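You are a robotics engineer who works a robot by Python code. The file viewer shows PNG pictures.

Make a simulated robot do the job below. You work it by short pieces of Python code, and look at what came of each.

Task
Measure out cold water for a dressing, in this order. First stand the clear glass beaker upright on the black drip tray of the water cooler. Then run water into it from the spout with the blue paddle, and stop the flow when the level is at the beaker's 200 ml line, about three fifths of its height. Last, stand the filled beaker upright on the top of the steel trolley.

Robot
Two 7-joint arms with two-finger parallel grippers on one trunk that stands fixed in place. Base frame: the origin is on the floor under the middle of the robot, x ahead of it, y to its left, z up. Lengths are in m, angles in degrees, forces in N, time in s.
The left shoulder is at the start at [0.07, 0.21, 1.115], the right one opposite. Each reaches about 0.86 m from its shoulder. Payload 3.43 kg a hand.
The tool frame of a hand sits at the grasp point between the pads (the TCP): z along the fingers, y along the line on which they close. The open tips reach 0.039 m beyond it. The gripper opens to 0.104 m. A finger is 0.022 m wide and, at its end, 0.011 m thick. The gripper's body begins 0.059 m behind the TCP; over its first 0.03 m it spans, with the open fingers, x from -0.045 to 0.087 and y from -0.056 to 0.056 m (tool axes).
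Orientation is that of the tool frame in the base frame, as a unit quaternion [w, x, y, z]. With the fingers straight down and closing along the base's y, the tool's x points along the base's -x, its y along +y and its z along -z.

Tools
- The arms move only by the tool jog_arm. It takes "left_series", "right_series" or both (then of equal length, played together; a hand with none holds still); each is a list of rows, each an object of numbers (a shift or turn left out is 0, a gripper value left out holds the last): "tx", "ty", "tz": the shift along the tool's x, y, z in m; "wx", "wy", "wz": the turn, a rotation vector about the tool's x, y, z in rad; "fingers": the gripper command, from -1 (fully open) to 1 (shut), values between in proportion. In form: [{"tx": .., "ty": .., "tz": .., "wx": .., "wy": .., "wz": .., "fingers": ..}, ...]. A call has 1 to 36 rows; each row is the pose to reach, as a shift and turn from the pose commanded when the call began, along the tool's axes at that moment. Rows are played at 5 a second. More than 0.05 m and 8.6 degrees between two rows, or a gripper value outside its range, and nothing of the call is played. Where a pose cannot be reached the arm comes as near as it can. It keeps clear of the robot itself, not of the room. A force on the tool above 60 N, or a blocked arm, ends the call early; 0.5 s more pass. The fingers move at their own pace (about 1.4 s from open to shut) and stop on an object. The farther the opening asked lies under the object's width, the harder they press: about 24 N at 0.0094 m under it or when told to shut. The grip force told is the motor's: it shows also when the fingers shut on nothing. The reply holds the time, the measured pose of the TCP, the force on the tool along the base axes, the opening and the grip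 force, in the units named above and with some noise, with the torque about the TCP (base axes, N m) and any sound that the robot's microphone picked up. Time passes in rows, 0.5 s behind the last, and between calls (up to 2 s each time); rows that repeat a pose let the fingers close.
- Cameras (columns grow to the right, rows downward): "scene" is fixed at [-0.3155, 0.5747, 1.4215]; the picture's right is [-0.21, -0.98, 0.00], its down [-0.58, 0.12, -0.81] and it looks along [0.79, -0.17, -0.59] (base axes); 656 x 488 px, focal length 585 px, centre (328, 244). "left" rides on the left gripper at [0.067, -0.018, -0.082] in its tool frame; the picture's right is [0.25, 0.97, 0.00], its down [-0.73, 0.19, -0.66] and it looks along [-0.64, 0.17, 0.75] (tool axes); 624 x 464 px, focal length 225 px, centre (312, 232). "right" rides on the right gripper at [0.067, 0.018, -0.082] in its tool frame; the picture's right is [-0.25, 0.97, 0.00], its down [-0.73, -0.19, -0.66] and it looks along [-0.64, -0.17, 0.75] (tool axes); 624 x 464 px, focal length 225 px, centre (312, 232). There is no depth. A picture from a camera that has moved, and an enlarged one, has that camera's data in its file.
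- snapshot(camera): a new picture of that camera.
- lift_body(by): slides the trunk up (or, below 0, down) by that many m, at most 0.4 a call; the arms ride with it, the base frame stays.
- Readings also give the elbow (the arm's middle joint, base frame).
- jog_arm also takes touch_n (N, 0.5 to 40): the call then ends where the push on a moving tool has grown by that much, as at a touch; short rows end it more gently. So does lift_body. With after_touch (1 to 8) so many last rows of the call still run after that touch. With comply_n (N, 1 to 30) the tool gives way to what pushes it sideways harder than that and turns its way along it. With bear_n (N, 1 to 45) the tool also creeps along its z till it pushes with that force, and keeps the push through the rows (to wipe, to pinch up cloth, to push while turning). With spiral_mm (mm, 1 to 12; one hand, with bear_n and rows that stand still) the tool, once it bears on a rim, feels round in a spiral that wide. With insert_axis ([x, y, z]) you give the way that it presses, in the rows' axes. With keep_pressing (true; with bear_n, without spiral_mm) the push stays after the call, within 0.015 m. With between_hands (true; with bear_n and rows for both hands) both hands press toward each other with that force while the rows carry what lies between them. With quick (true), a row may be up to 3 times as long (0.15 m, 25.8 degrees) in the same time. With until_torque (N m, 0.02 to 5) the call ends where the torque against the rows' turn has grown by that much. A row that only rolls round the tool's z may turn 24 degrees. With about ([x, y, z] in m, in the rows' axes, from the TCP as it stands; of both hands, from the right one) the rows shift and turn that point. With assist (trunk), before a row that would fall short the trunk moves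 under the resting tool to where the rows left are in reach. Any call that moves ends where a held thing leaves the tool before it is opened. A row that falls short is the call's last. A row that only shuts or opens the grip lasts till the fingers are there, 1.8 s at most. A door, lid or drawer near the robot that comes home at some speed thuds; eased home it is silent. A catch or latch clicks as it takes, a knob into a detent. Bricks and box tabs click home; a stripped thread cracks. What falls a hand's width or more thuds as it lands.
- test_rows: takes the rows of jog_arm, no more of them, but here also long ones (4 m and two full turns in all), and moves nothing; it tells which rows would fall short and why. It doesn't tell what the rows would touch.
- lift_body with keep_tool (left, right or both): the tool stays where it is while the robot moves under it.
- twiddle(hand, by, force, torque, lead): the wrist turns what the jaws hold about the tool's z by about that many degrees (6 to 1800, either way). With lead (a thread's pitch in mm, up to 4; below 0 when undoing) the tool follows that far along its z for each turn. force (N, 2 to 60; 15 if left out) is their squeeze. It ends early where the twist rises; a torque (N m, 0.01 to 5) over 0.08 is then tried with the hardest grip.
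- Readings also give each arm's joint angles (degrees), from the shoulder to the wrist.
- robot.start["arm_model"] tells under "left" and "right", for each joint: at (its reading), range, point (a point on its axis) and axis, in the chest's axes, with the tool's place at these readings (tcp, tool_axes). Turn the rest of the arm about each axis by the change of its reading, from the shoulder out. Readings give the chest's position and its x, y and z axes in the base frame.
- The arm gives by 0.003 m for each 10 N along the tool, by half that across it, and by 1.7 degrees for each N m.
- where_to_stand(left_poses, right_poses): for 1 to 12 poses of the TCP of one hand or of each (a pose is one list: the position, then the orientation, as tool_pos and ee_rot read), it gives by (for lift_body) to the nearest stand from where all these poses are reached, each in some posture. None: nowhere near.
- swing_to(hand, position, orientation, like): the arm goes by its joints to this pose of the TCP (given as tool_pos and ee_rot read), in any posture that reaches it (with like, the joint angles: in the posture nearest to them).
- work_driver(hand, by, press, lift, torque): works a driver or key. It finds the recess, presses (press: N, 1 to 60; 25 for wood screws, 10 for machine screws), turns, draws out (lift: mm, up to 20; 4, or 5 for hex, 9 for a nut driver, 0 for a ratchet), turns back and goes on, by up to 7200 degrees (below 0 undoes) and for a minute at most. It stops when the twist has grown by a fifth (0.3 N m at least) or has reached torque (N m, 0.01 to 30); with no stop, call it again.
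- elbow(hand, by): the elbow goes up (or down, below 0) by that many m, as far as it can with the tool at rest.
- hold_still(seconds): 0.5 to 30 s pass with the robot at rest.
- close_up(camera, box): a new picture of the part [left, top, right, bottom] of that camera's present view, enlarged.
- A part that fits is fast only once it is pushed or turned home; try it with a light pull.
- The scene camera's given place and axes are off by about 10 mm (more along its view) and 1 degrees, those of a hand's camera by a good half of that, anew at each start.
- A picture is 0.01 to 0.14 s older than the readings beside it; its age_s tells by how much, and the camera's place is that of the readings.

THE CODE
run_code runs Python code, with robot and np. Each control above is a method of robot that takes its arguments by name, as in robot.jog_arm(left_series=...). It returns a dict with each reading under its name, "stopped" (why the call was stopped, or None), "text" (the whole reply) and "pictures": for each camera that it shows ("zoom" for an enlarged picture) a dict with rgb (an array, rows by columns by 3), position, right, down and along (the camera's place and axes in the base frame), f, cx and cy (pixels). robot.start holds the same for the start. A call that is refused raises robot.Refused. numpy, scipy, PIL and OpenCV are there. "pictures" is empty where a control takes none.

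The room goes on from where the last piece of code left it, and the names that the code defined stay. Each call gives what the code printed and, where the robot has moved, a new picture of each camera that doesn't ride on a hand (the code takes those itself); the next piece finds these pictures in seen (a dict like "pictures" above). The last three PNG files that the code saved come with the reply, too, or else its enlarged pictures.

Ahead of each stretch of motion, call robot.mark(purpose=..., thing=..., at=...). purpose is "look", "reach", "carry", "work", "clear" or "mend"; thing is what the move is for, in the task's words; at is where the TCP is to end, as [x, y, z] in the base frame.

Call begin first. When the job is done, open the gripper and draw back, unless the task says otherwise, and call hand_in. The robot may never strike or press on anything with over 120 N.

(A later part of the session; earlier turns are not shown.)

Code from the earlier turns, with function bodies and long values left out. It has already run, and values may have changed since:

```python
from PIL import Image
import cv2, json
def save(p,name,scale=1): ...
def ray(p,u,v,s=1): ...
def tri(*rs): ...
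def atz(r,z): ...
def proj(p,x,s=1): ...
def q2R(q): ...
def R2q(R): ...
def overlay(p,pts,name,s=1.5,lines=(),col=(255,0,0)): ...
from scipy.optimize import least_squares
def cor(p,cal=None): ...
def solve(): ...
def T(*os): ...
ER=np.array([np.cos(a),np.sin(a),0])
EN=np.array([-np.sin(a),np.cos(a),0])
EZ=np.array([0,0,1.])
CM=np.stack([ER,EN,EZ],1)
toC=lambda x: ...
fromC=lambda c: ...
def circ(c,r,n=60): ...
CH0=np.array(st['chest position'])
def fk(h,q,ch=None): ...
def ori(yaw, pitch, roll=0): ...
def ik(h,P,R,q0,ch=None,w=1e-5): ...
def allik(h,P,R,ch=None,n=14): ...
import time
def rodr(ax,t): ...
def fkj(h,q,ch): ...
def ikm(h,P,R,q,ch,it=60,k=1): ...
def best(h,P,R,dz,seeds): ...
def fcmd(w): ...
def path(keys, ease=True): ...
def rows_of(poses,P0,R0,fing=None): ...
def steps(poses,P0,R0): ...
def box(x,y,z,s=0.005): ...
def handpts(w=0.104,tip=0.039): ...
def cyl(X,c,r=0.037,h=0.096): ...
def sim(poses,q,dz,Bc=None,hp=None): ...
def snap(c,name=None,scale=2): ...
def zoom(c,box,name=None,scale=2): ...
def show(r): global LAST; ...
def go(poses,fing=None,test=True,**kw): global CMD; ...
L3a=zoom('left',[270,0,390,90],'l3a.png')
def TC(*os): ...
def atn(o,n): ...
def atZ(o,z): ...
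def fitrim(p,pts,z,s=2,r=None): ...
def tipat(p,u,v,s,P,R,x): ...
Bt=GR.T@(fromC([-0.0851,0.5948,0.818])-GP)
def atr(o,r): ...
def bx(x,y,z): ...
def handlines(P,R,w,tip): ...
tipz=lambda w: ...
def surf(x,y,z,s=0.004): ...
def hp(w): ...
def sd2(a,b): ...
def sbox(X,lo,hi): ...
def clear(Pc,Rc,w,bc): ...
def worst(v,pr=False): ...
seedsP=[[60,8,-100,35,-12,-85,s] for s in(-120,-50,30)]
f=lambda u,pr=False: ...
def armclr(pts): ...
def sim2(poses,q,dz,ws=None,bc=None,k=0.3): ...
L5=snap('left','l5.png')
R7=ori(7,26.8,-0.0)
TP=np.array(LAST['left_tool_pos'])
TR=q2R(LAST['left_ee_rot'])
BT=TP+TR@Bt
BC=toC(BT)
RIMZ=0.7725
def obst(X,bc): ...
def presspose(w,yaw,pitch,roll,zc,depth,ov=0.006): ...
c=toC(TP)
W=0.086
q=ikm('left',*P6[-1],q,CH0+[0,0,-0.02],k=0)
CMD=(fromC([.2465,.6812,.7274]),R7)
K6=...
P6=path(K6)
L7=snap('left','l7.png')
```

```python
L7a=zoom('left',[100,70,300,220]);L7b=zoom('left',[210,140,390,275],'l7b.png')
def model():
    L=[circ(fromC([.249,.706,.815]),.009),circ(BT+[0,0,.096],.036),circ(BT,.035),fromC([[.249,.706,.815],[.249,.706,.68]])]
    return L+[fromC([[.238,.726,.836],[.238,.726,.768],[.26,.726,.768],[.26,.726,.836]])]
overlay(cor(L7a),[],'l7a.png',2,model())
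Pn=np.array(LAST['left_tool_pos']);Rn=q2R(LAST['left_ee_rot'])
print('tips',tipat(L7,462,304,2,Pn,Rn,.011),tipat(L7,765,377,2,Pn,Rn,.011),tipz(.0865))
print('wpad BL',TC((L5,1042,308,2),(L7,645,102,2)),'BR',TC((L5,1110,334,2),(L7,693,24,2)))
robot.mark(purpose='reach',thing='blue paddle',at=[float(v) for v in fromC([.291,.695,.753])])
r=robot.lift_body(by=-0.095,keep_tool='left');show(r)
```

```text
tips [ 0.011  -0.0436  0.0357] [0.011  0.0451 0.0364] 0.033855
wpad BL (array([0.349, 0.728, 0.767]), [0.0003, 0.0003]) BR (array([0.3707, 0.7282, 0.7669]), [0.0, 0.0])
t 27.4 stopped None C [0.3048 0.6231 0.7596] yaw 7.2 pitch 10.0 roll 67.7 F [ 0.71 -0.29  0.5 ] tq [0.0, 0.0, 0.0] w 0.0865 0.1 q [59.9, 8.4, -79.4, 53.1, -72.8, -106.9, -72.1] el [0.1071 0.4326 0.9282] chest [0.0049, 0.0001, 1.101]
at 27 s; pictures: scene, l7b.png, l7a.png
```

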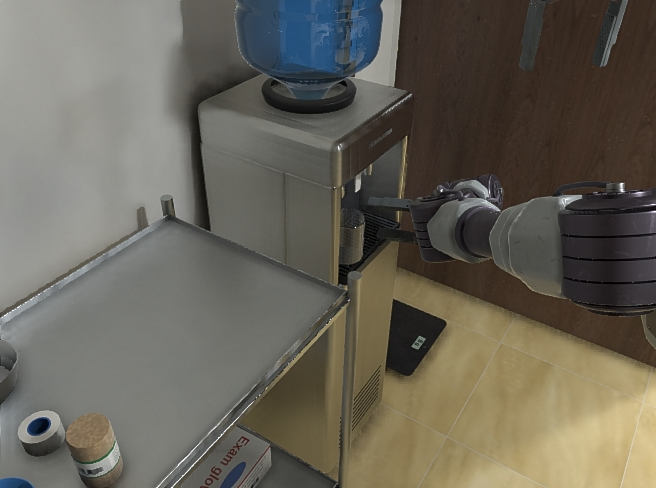

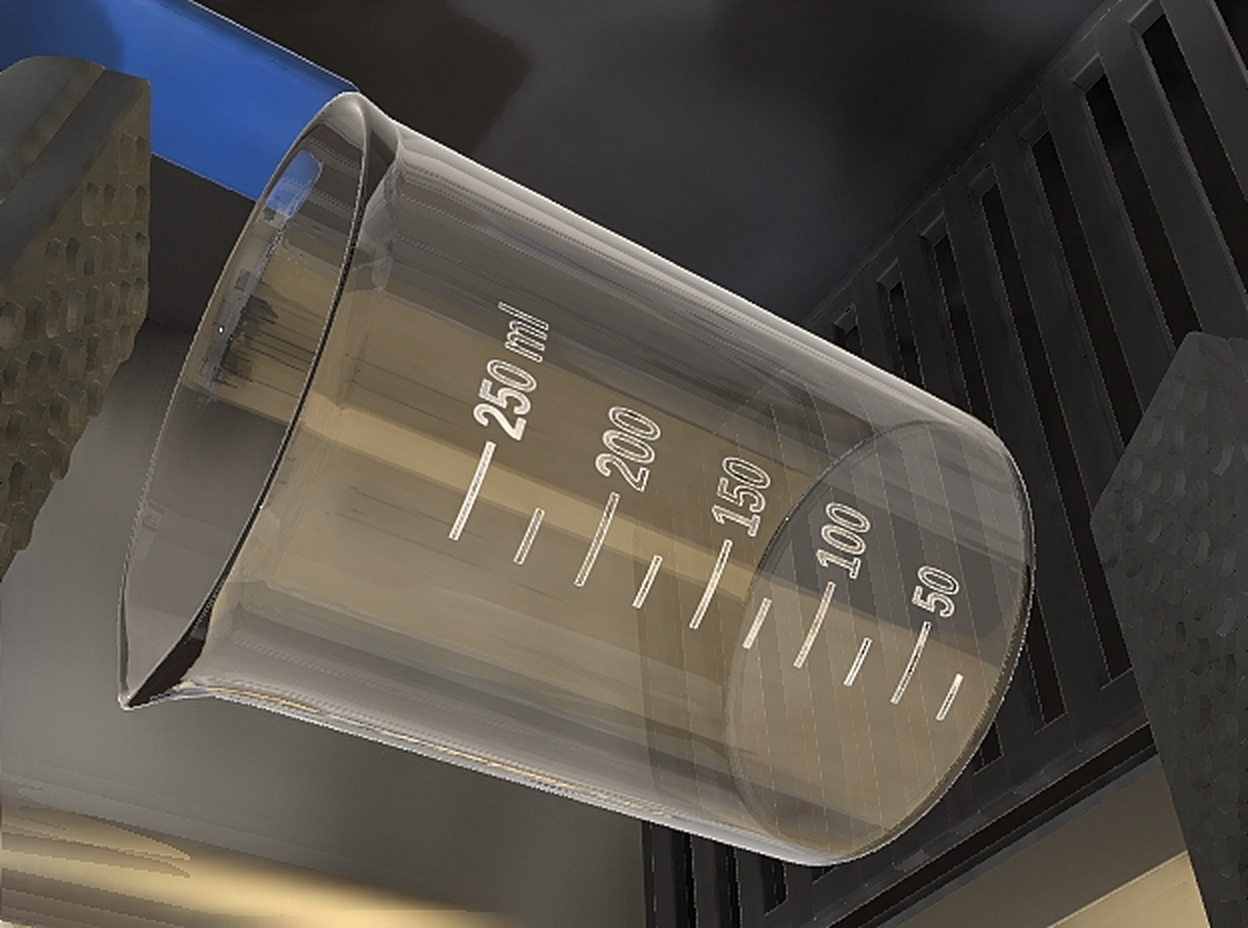

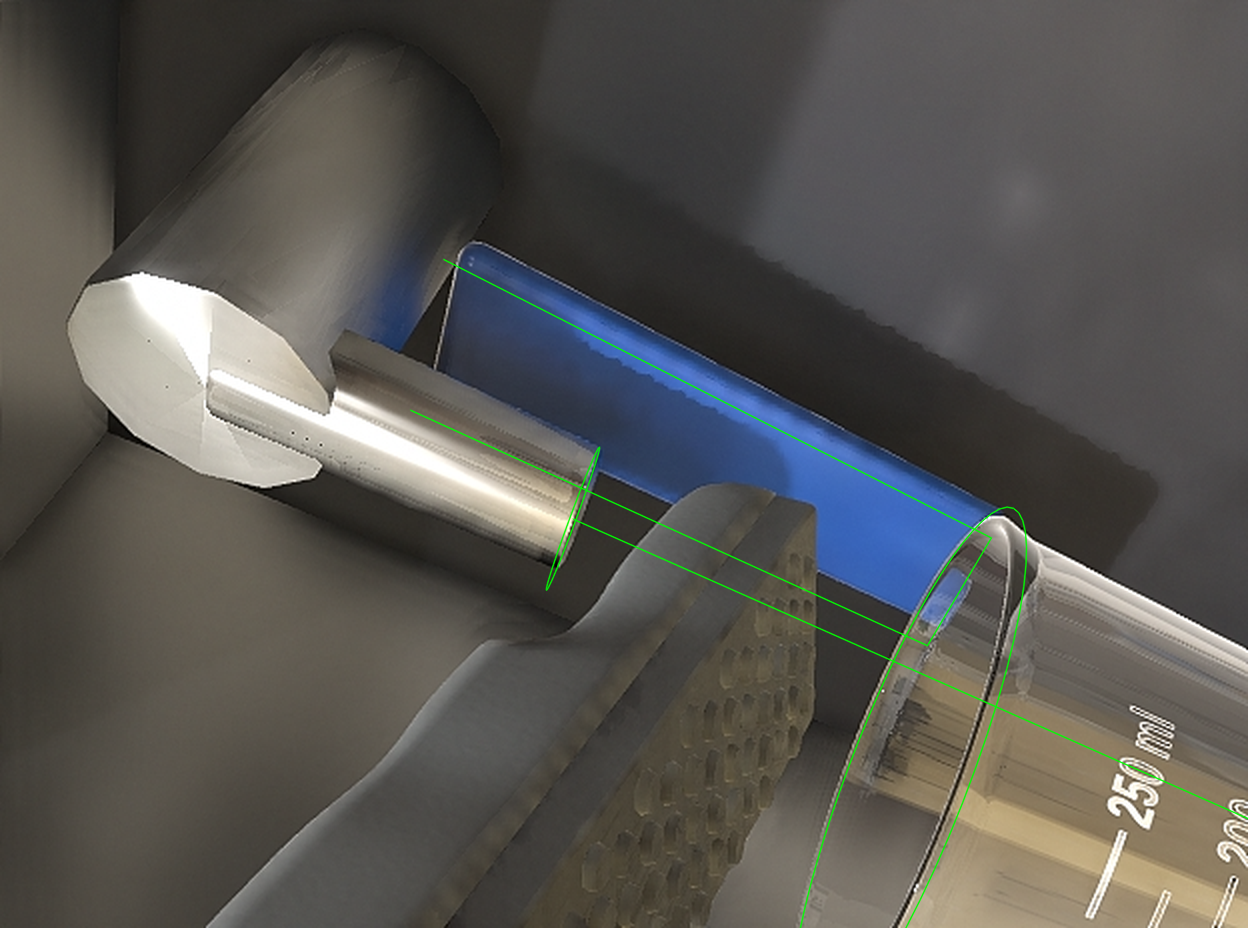

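```python
tipz=lambda w:np.interp(w,[0,.0665,.0885,.106],[.005,.0285,.036,.039])
WW=0.0885
A=(22,8,69,.790)
Pc,Rc=presspose(WW,*A,0.002-0.007,.0065);print(Pc)
P8=path([(0,.305,.6225,.7588,7,10,70),(1,.3052,.627,.7585,7.6,9.9,70),(5,.302,.665,.753,16,8.8,69.5),(8,Pc[0]+.0007,Pc[1]-.003,Pc[2]+.0003,21.4,8,69),(9,*Pc,*A[:3])])
q=sim2(P8,LAST['left_joint angles'],-0.013,[WW]*len(P8),BC,k=0)
CMD=(fromC([.305,.6225,.7588]),CMD[1])
robot.mark(purpose='reach',thing='blue paddle',at=[float(v) for v in fromC(Pc)])
r=go(P8)
L8=snap('left','l8.png');S8=zoom('scene',[320,170,440,290],'s8.png');L8a=zoom('left',[130,100,290,220],'l8a.png')
```

```text
[0.29679445 0.69023899 0.74901661]
1 [0.305 0.627 0.758] e=0.000 m=12 [  62    8  -83   50  -71 -103  -72] [0.11 0.43 0.93] (0.158, 0.184) [('Lf-beaker', 17), ('Rf-tray', 20), ('Rf-beaker', 32)]
2 [0.305 0.635 0.758] e=0.000 m=15 [  63    7  -86   47  -68 -100  -73] [0.12 0.43 0.94] (0.165, 0.18) [('Lf-beaker', 16), ('Rf-tray', 20), ('Rf-beaker', 28)]
3 [0.304 0.645 0.756] e=0.000 m=18 [ 64   5 -89  42 -65 -97 -74] [0.13 0.43 0.95] (0.177, 0.174) [('Lf-beaker', 15), ('Rf-tray', 18), ('Rf-beaker', 23)]
4 [0.303 0.656 0.754] e=0.000 m=22 [ 65   3 -92  37 -60 -93 -78] [0.14 0.42 0.95] (0.189, 0.168) [('Lf-beaker', 14), ('Rf-tray', 17), ('Rf-beaker', 19)]
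5 [0.302 0.665 0.753] e=0.000 m=24 [ 65   1 -94  31 -54 -90 -81] [0.15 0.41 0.95] (0.2, 0.163) [('Lf-beaker', 12), ('Rf-tray', 16), ('Rf-beaker', 17)]
6 [0.301 0.674 0.752] e=0.000 m=22 [ 65  -1 -96  25 -48 -87 -86] [0.15 0.4  0.95] (0.211, 0.159) [('Lf-beaker', 11), ('Rf-tray', 14), ('Rf-beaker', 16)]
7 [0.299 0.682 0.75 ] e=0.000 m=17 [ 65  -3 -97  19 -41 -84 -93] [0.16 0.39 0.95] (0.222, 0.149) [('Lf-beaker', 10), ('Rf-tray', 13), ('Rf-beaker', 17)]
8 [0.298 0.687 0.749] e=0.000 m=12 [ 64  -4 -97  14 -34 -83 -99] [0.17 0.38 0.94] (0.228, 0.142) [('Lf-beaker', 9), ('Rf-tray', 12), ('Rf-beaker', 17)]
9 [0.297 0.69  0.749] e=0.000 m=11 [  63   -5  -97   13  -29  -82 -103] [0.17 0.38 0.94] (0.229, 0.138) [('Lf-beaker', 9), ('Rf-tray', 12), ('cam-right', 16)]
t 29.7 stopped None C [0.2977 0.6909 0.7489] yaw 22.0 pitch 7.8 roll 68.0 F [-0.29 -0.42  0.2 ] tq [0.0, -0.03, -0.04] w 0.0865 0.0 q [63.8, -4.1, -96.7, 14.0, -32.2, -83.3, -100.8] el [0.1667 0.3797 0.944 ] chest [0.005, -0.0, 1.101]
  > left joints allow a turn about the tool's z of: [70.0, -330.0]
at 30 s; pictures: scene, l8.png, s8.png, l8a.png
```

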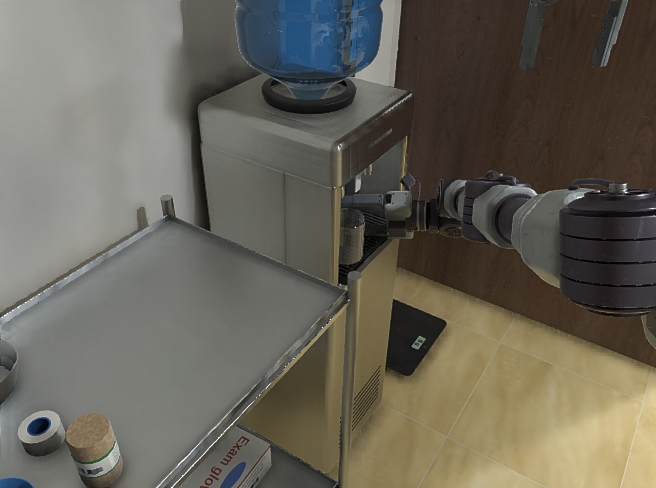

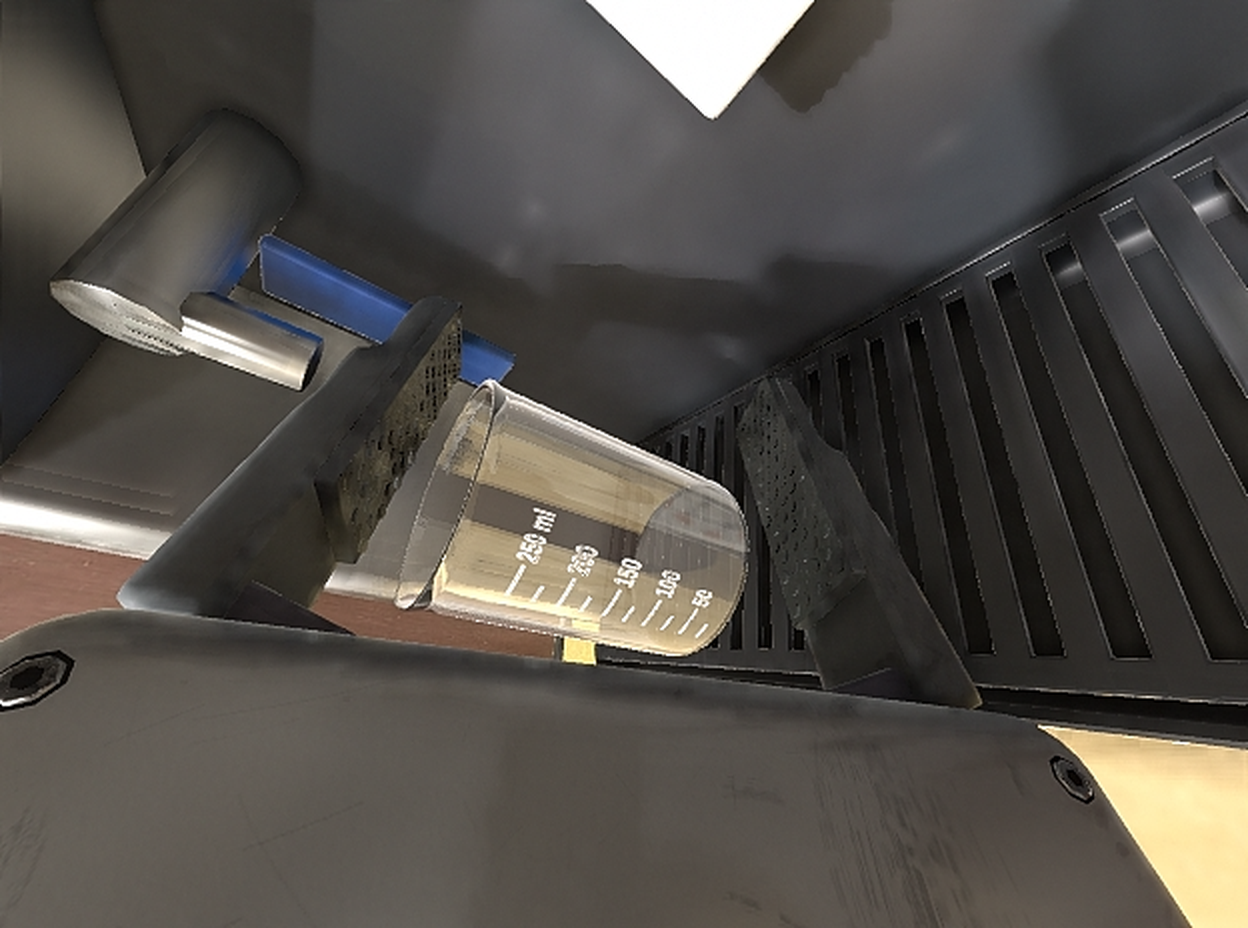

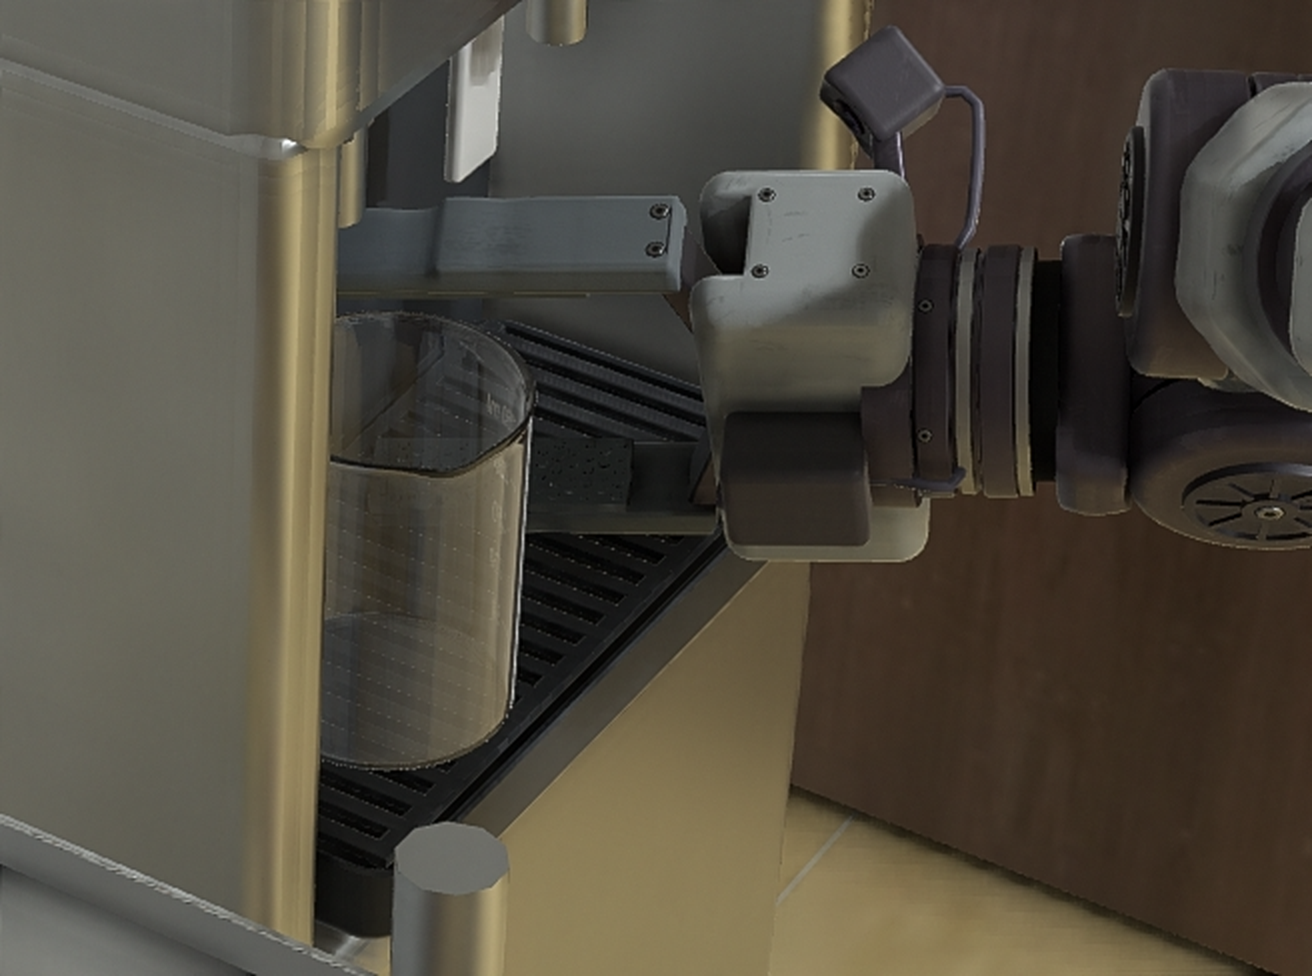

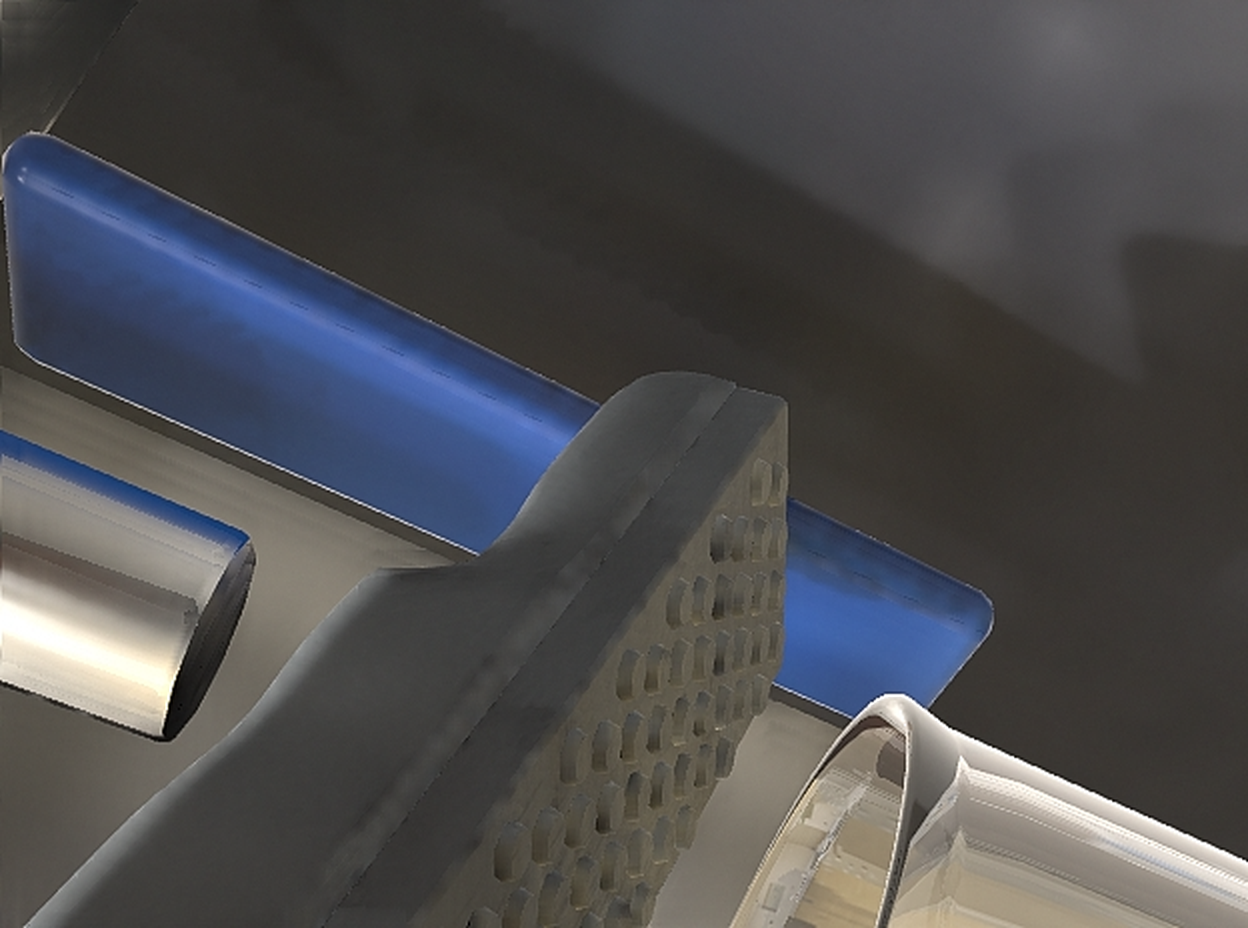

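```python
print('pad TR',TC((L7a,466,255,2),(L8a,15,175,2)))
print('spout',TC((L7a,577,507,2),(L8a,210,641,2)),TC((L7a,577,507,2),(L8a,210,641,2),(L3a,640,482,2)))
print('pad right edge',atr((L8a,300,315,2),.260),atr((L8a,960,620,2),.260),'left edge',atr((L8a,300,475,2),.238))
print('wpad BL',TC((L5,1042,308,2),(L7,645,102,2),(L8,713,122,2)))
Pn=np.array(LAST['left_tool_pos']);Rn=q2R(LAST['left_ee_rot'])
t1=tipat(L8a,787,398,2,Pn,Rn,.011);t2=tipat(L8a,783,660,2,Pn,Rn,-.011);print(t1,t2)
for x in(.011,-.011):
    for y in(0,.011): print(x,y,toC(Pn+Rn@[x,-.0443-y,.036]))
print([(k,round(float(x)*1000)) for k,x in sorted(clear(Pn@CM,CM.T@Rn,WW,BC).items(),key=lambda x:x[1])[:8]])
for d in (.015,.022,.028): print(d,robot.test_rows(left_series=rows_of([(CMD[0]+EN*d,CMD[1])],*CMD))['text'],ikm('left',CMD[0]+EN*d,CMD[1],LAST['left_joint angles'],CH0+[0,0,-.013],k=0)[0].round())
```

```text
pad TR (array([0.2616, 0.7263, 0.8339]), [0.0002, 0.0002])
spout (array([0.2512, 0.7057, 0.8148]), [0.0001, 0.0001]) (array([0.2495, 0.7064, 0.8144]), [0.001, 0.0005, 0.0014])
pad right edge [0.26   0.7272 0.8176] [0.26   0.7283 0.769 ] left edge [0.238  0.729  0.8165]
wpad BL (array([0.3489, 0.7279, 0.767 ]), [0.0002, 0.0004, 0.0001])
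[ 0.011  -0.0434  0.0336] [-0.011  -0.0436  0.0353]
0.011 0 [0.2771 0.7276 0.789 ]
0.011 0.011 [0.2729 0.7275 0.7992]
-0.011 0 [0.2584 0.719  0.7813]
-0.011 0.011 [0.2543 0.7188 0.7914]
[('Lf-stream', 6), ('Lf-beaker', 9), ('Rf-tray', 12), ('cam-right', 15), ('Lf-bspout', 17), ('Rf-beaker', 18), ('body-tray', 26), ('Rf-back', 30)]
0.015 every row is in reach [  62.   -4.  -96.   10.  -12.  -81. -120.]
0.022 every row is in reach [  61.   -3.  -94.   11.   -0.  -80. -130.]
0.028 left hand would fall short: row 1 (row 1: the arm is stretched; short by 0.006 m and 0.0 degrees; the last pose is in reach with the trunk moved by -0.15 m; with assist the robot looks for a place from which the rows are in reach) [  61.   -0.  -94.   16.   -0.  -83. -131.]
at 30 s; pictures: scene
```

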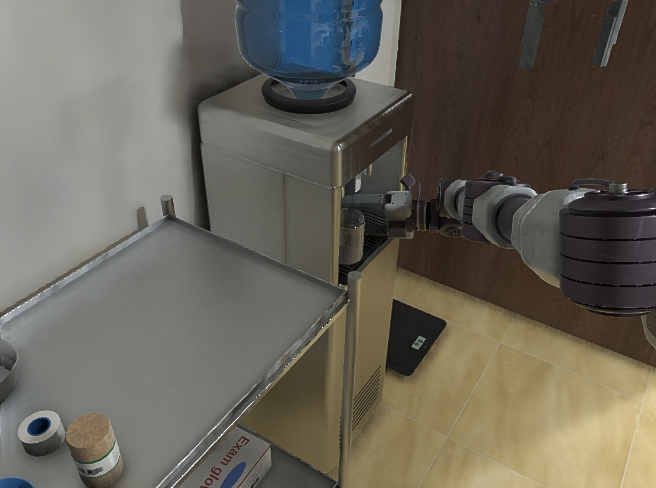

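```python
REST=CMD
PD=ori(15,0)[:,2]
def at(d): return (REST[0]+PD*d,REST[1])
L8b=zoom('left',[185,175,395,335])
robot.mark(purpose='work',thing='blue paddle',at=[float(v) for v in at(.017)[0]])
w0=time.time()
r1=go([at(.005),at(.010),at(.014),at(.017)],test=False,touch_n=12);w1=time.time()
F1=zoom('left',[125,110,405,335]);w2=time.time()
r2=go([at(.008),at(.002)],test=False);w3=time.time()
print(w1-w0,w2-w1,w3-w2)
save(F1,'f1.png',2);L9=zoom('left',[185,175,395,335],'l9.png');S9=zoom('scene',[320,170,440,290],'s9.png')
```

```text
t 31.5 stopped None C [0.2944 0.7076 0.7476] yaw 22.1 pitch 7.7 roll 68.0 F [ 0.84 -1.14 -0.8 ] tq [0.08, 0.0, -0.02] w 0.0865 0.1 q [63.2, -1.5, -96.1, 16.4, -23.1, -83.6, -109.3] el [0.1518 0.3922 0.9402] chest [0.005, -0.0002, 1.1006]
  > left joints allow a turn about the tool's z of: [60.0, -320.0]
t 32.4 stopped None C [0.2974 0.6925 0.7484] yaw 21.9 pitch 7.7 roll 68.0 F [-0.64 -0.07  0.  ] tq [0.02, 0.03, 0.0] w 0.0865 0.1 q [63.6, -0.7, -94.6, 20.8, -29.0, -87.4, -104.1] el [0.1508 0.3954 0.9419] chest [0.005, -0.0, 1.1006]
  > left joints allow a turn about the tool's z of: [70.0, -330.0]
2.8167264461517334 1.7779219150543213 1.307401418685913
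at 32 s; pictures: scene, f1.png, l9.png, s9.png
```

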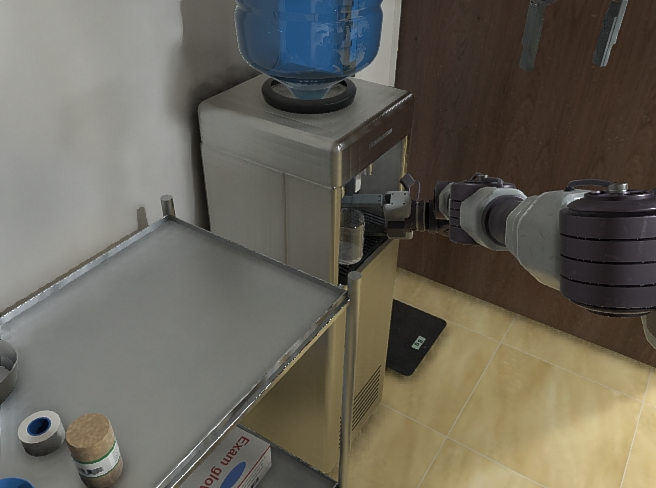

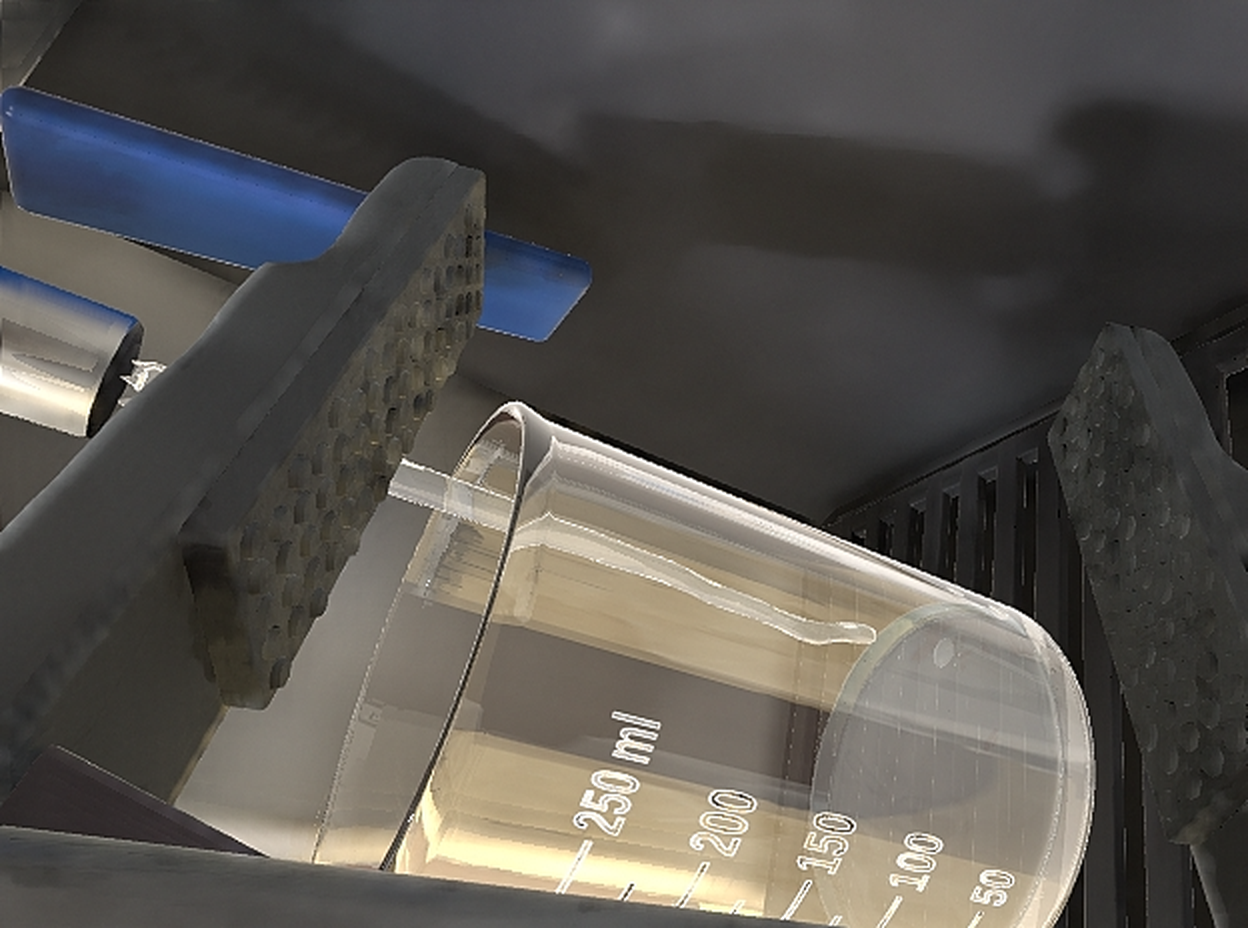

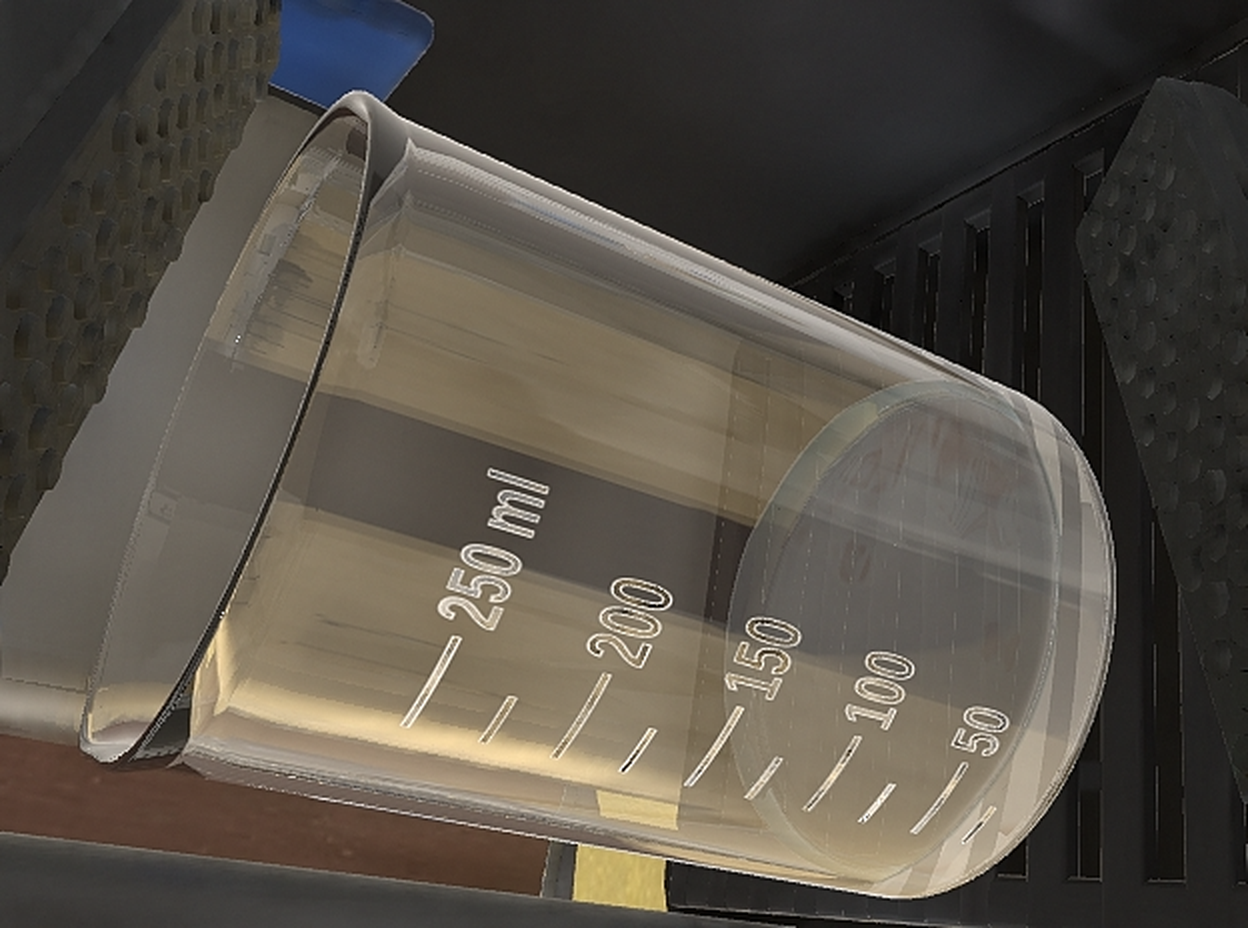

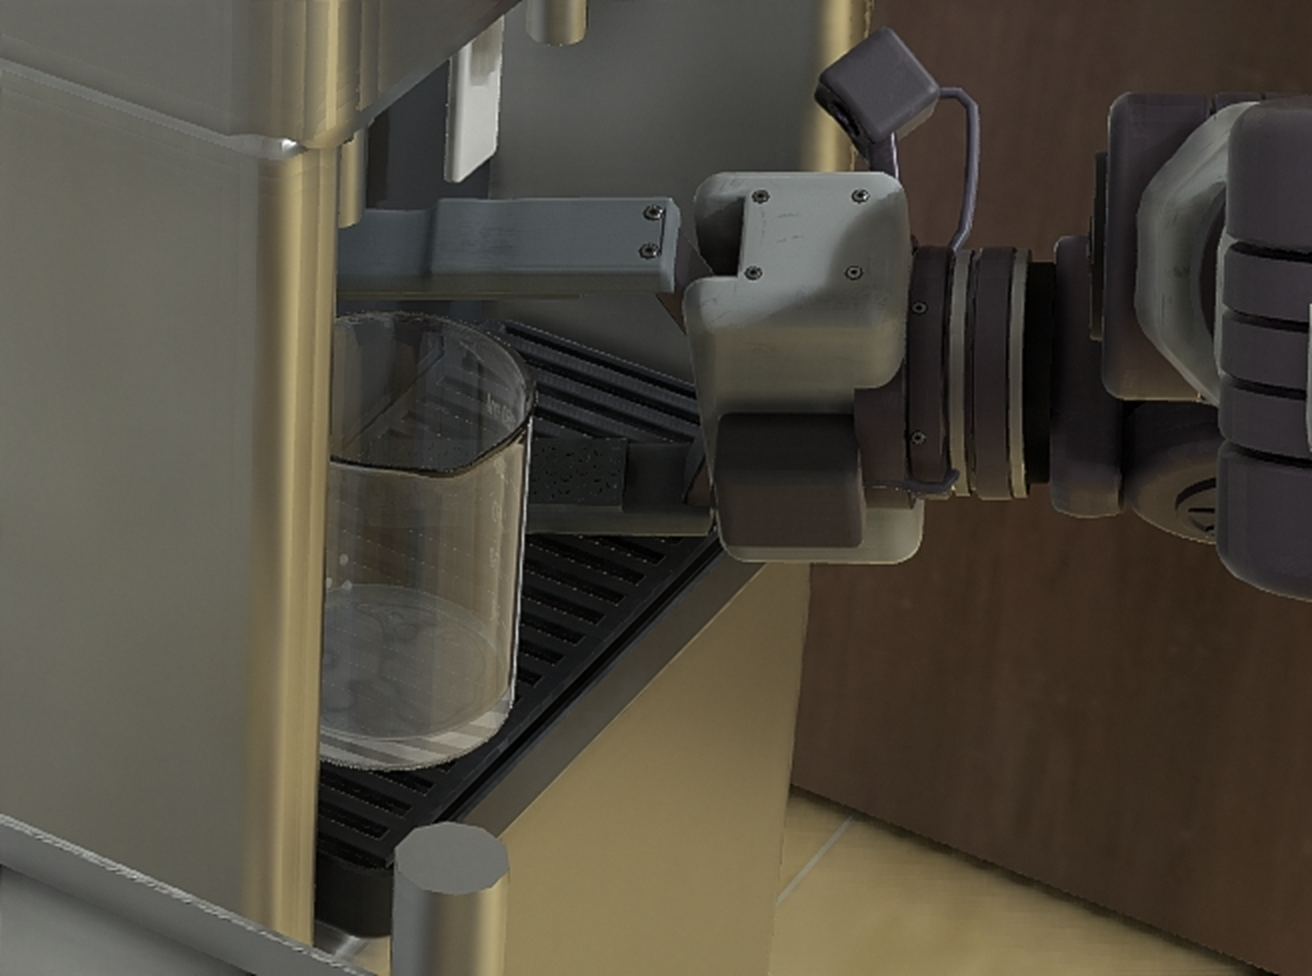

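```python
def unwrap(p,Bc,a0=-75,a1=45,rad=0.0345,h=(0,0.1),px=9000):
    th=np.radians(np.linspace(a0,a1,420));zs=np.arange(h[1],h[0],-1/px)
    X=Bc+rad*(np.cos(th)[None,:,None]*ER+np.sin(th)[None,:,None]*EN)+zs[:,None,None]*EZ
    uv=proj(cor(p),X).astype(np.float32)-0.5
    return cv2.remap(p['rgb'].astype(np.uint8),uv[...,0],uv[...,1],cv2.INTER_CUBIC)
L9b=zoom('left',[185,175,395,335])
Image.fromarray(np.hstack([unwrap(p,BT) for p in(F1,L9,L9b)])).save('u.png');print(F1.get('age_s'))
```

```text
0.026
at 32 s; pictures: u.png
```

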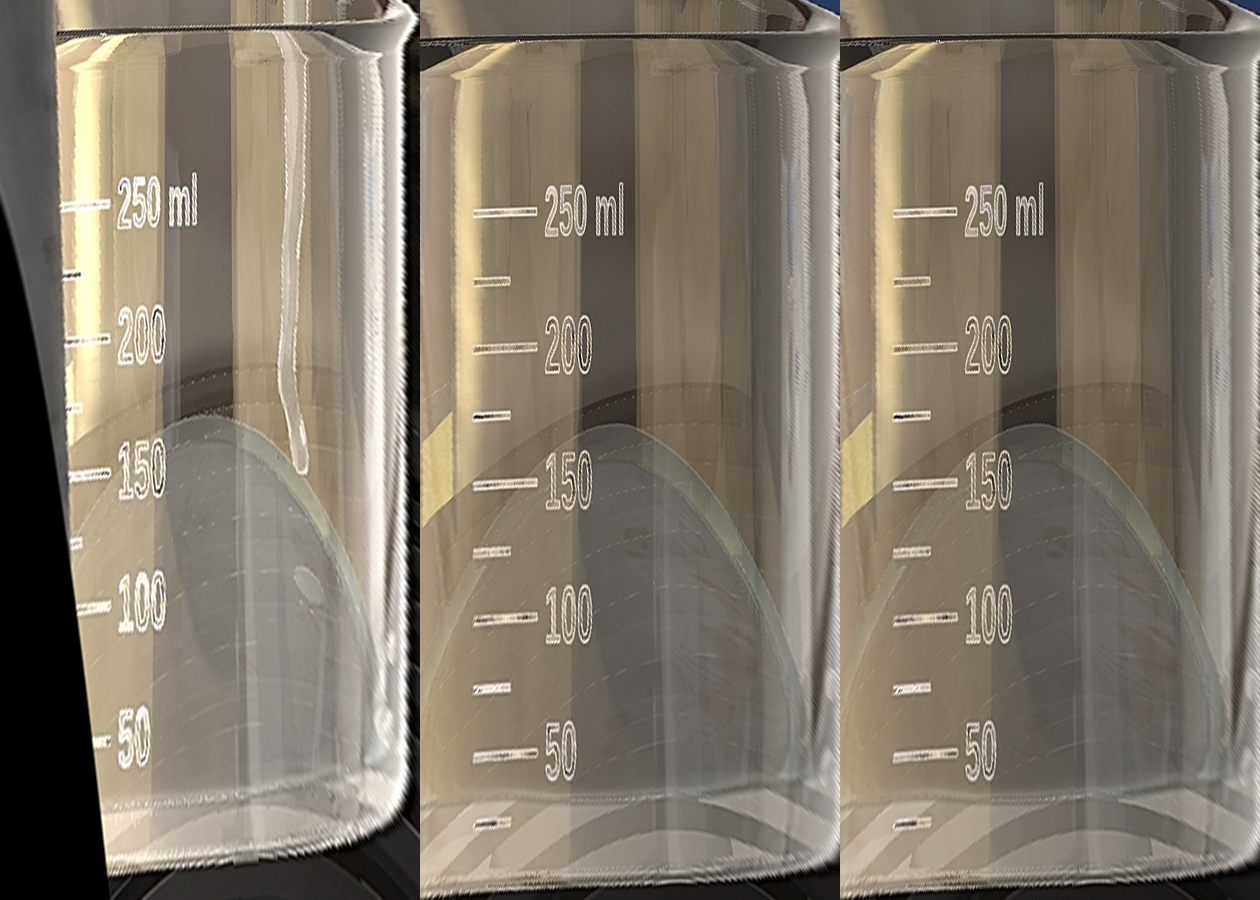

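```python
robot.mark(purpose='work',thing='blue paddle',at=[float(v) for v in at(.017)[0]])
r=go([at(.009),at(.017)]+[at(.017)]*16+[at(.009),at(.002)],test=False)
L10=zoom('left',[185,175,395,335],'l10.png');S10=zoom('scene',[320,170,440,290],'s10.png')
Image.fromarray(np.hstack([unwrap(p,BT) for p in(L9,L10)])).save('u.png')
```

```text
t 36.7 stopped None C [0.2951 0.6923 0.7477] yaw 21.9 pitch 7.6 roll 68.0 F [-0.28  0.14 -0.5 ] tq [-0.02, 0.04, -0.02] w 0.0865 0.0 q [63.7, -0.6, -94.6, 21.0, -30.0, -87.5, -103.2] el [0.1489 0.3953 0.9429] chest [0.005, 0.0001, 1.1006]
  > left joints allow a turn about the tool's z of: [70.0, -330.0]
at 37 s; pictures: scene, l10.png, s10.png, u.png
```

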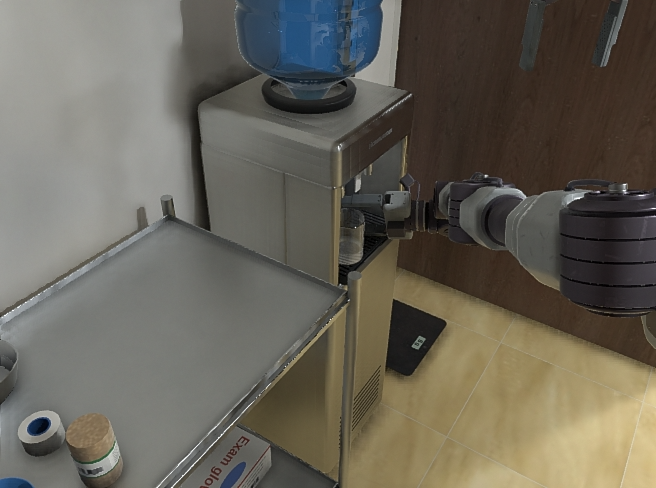

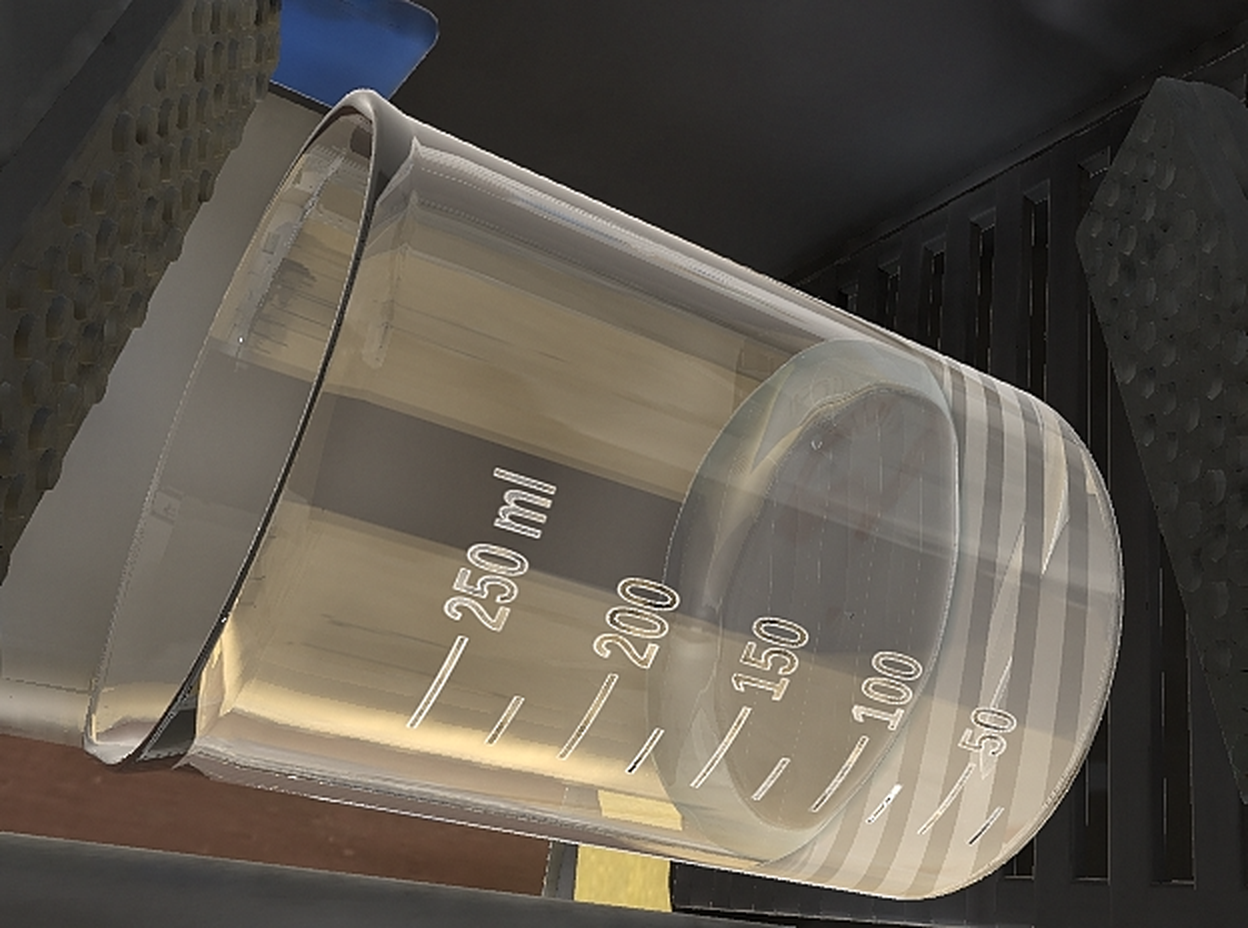

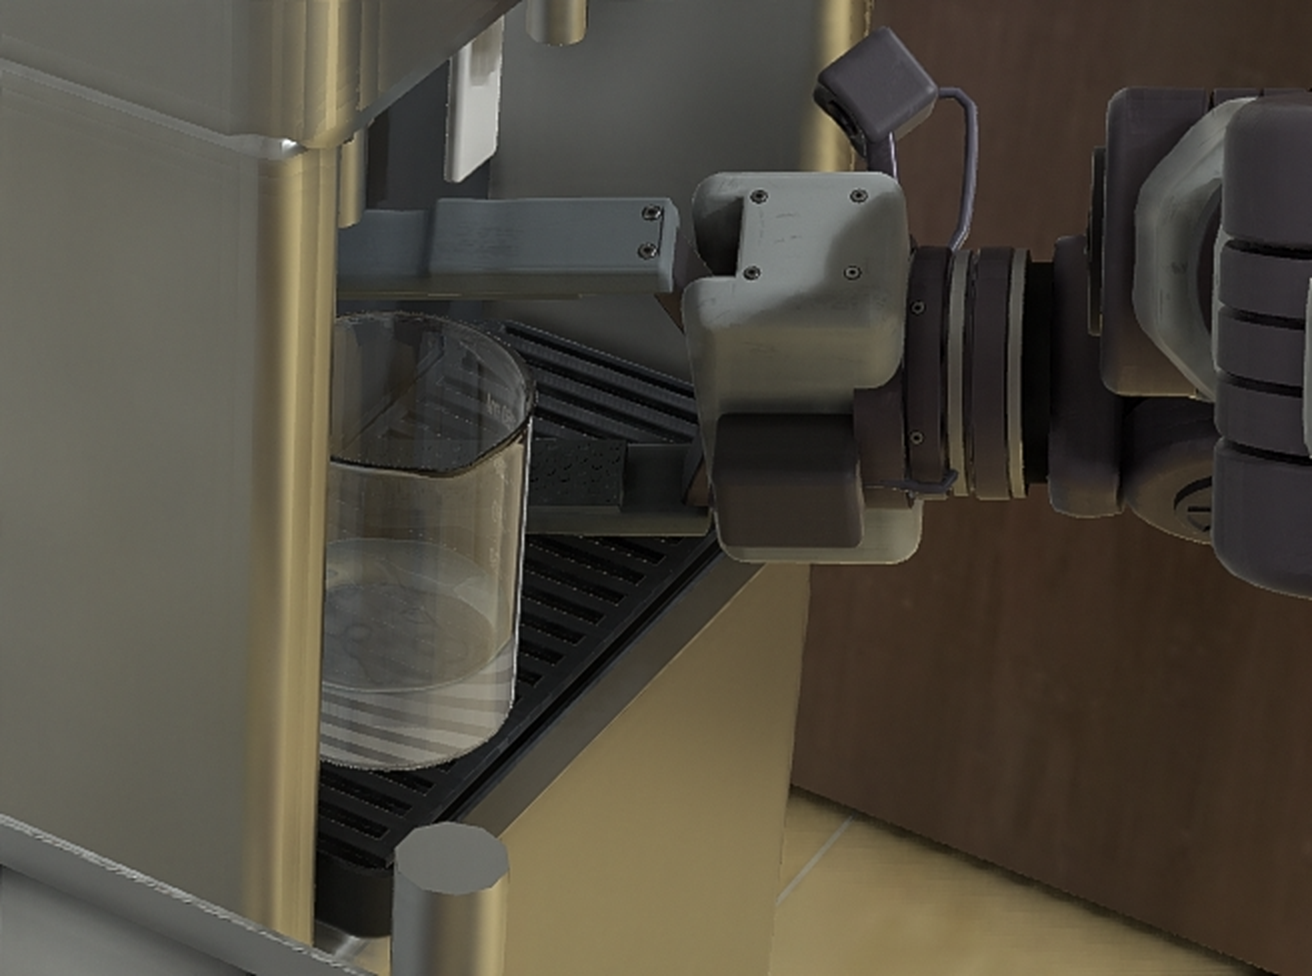

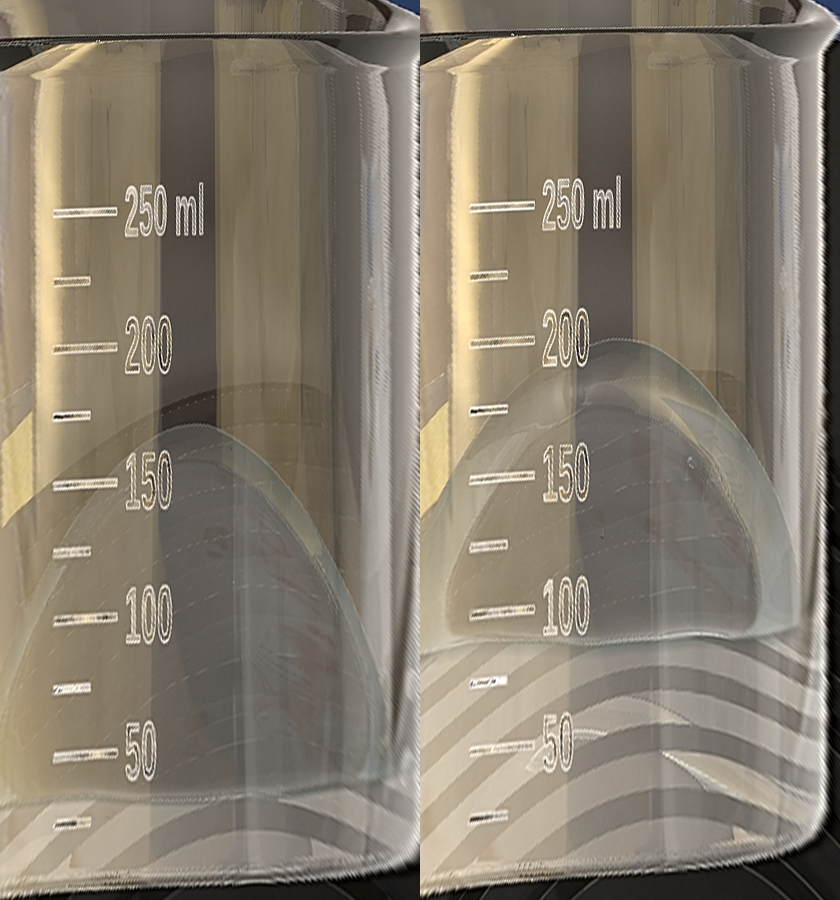

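```python
U9=unwrap(L9,BT);TPL=cv2.cvtColor(U9[180:243,120:210],cv2.COLOR_RGB2GRAY).astype(np.float32)
def hpf(g): return cv2.GaussianBlur(g,(0,0),1.5)-cv2.blur(g,(1,41))
TPL=hpf(cv2.cvtColor(U9,cv2.COLOR_RGB2GRAY).astype(np.float32))[180:243,120:210]
def level(p,lo=20,hi=235):
    U=unwrap(p,BT);g=cv2.cvtColor(U,cv2.COLOR_RGB2GRAY).astype(np.float32)
    m=cv2.matchTemplate(hpf(g)[140:285,90:240],TPL,cv2.TM_CCOEFF_NORMED);_,sc,_,loc=cv2.minMaxLoc(m);dy=loc[1]+140-180;dx=loc[0]+90-120
    b=cv2.GaussianBlur(U[...,0].astype(np.float32),(0,0),2)[:,185+dx:310+dx]
    e=np.zeros(len(b));e[6:-6]=np.median(b[12:]-b[:-12],axis=1)
    ml=200+(346+dy-np.arange(len(b)))/135.7*50
    e[(ml<lo)|(ml>hi)]=0;i=e.argmax();e2=e.copy();e2[max(0,i-20):i+20]=0
    return round(float(ml[i]),1),round(float(e[i]),1),round(float(e2.max()),1),round(sc,2),dx,dy
t0=time.time()
L10b=zoom('left',[185,175,395,335]);t1=time.time()
for p in (F1,L9,L10,L10b): print(level(p))
print((time.time()-t1)/4)
# surface circle from near and far edges
def surfh(p,pts,s=2):
    f=lambda v:np.array([np.hypot(*(atz(ray(cor(p),*u,s),v[0])-BT)[:2])-v[1] for u in pts]);r=least_squares(f,[.70,.033]);return (r.x-[BT[2],0]).round(4),np.abs(r.fun).max().round(4)
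print(surfh(L10,[(648,690),(665,540),(720,420),(800,350),(957,480),(940,620),(890,750),(820,840)]))
print(surfh(S10,[(380,538),(440,547),(490,575),(380,692),(440,686),(490,662)]),surfh(S9,[(380,586),(440,594),(490,622),(380,740),(440,733),(490,708)]),surfh(S10,[(380,312),(440,318),(500,345),(340,460),(500,440)]))
L10w=snap('left','l10w.png')
```

```text
(33.5, 25.6, 23.7, 0.84, -7, -9)
(21.3, 25.2, 21.4, 1.0, 0, 0)
(68.1, 33.0, 31.6, 0.85, -3, -7)
(68.1, 29.6, 28.6, 0.85, -3, -7)
0.026945888996124268
(array([0.0268, 0.0325]), np.float64(0.0021))
(array([0.0251, 0.0326]), np.float64(0.0014)) (array([0.0099, 0.0327]), np.float64(0.0011)) (array([0.0947, 0.0341]), np.float64(0.0019))
at 37 s; pictures: l10w.png
```

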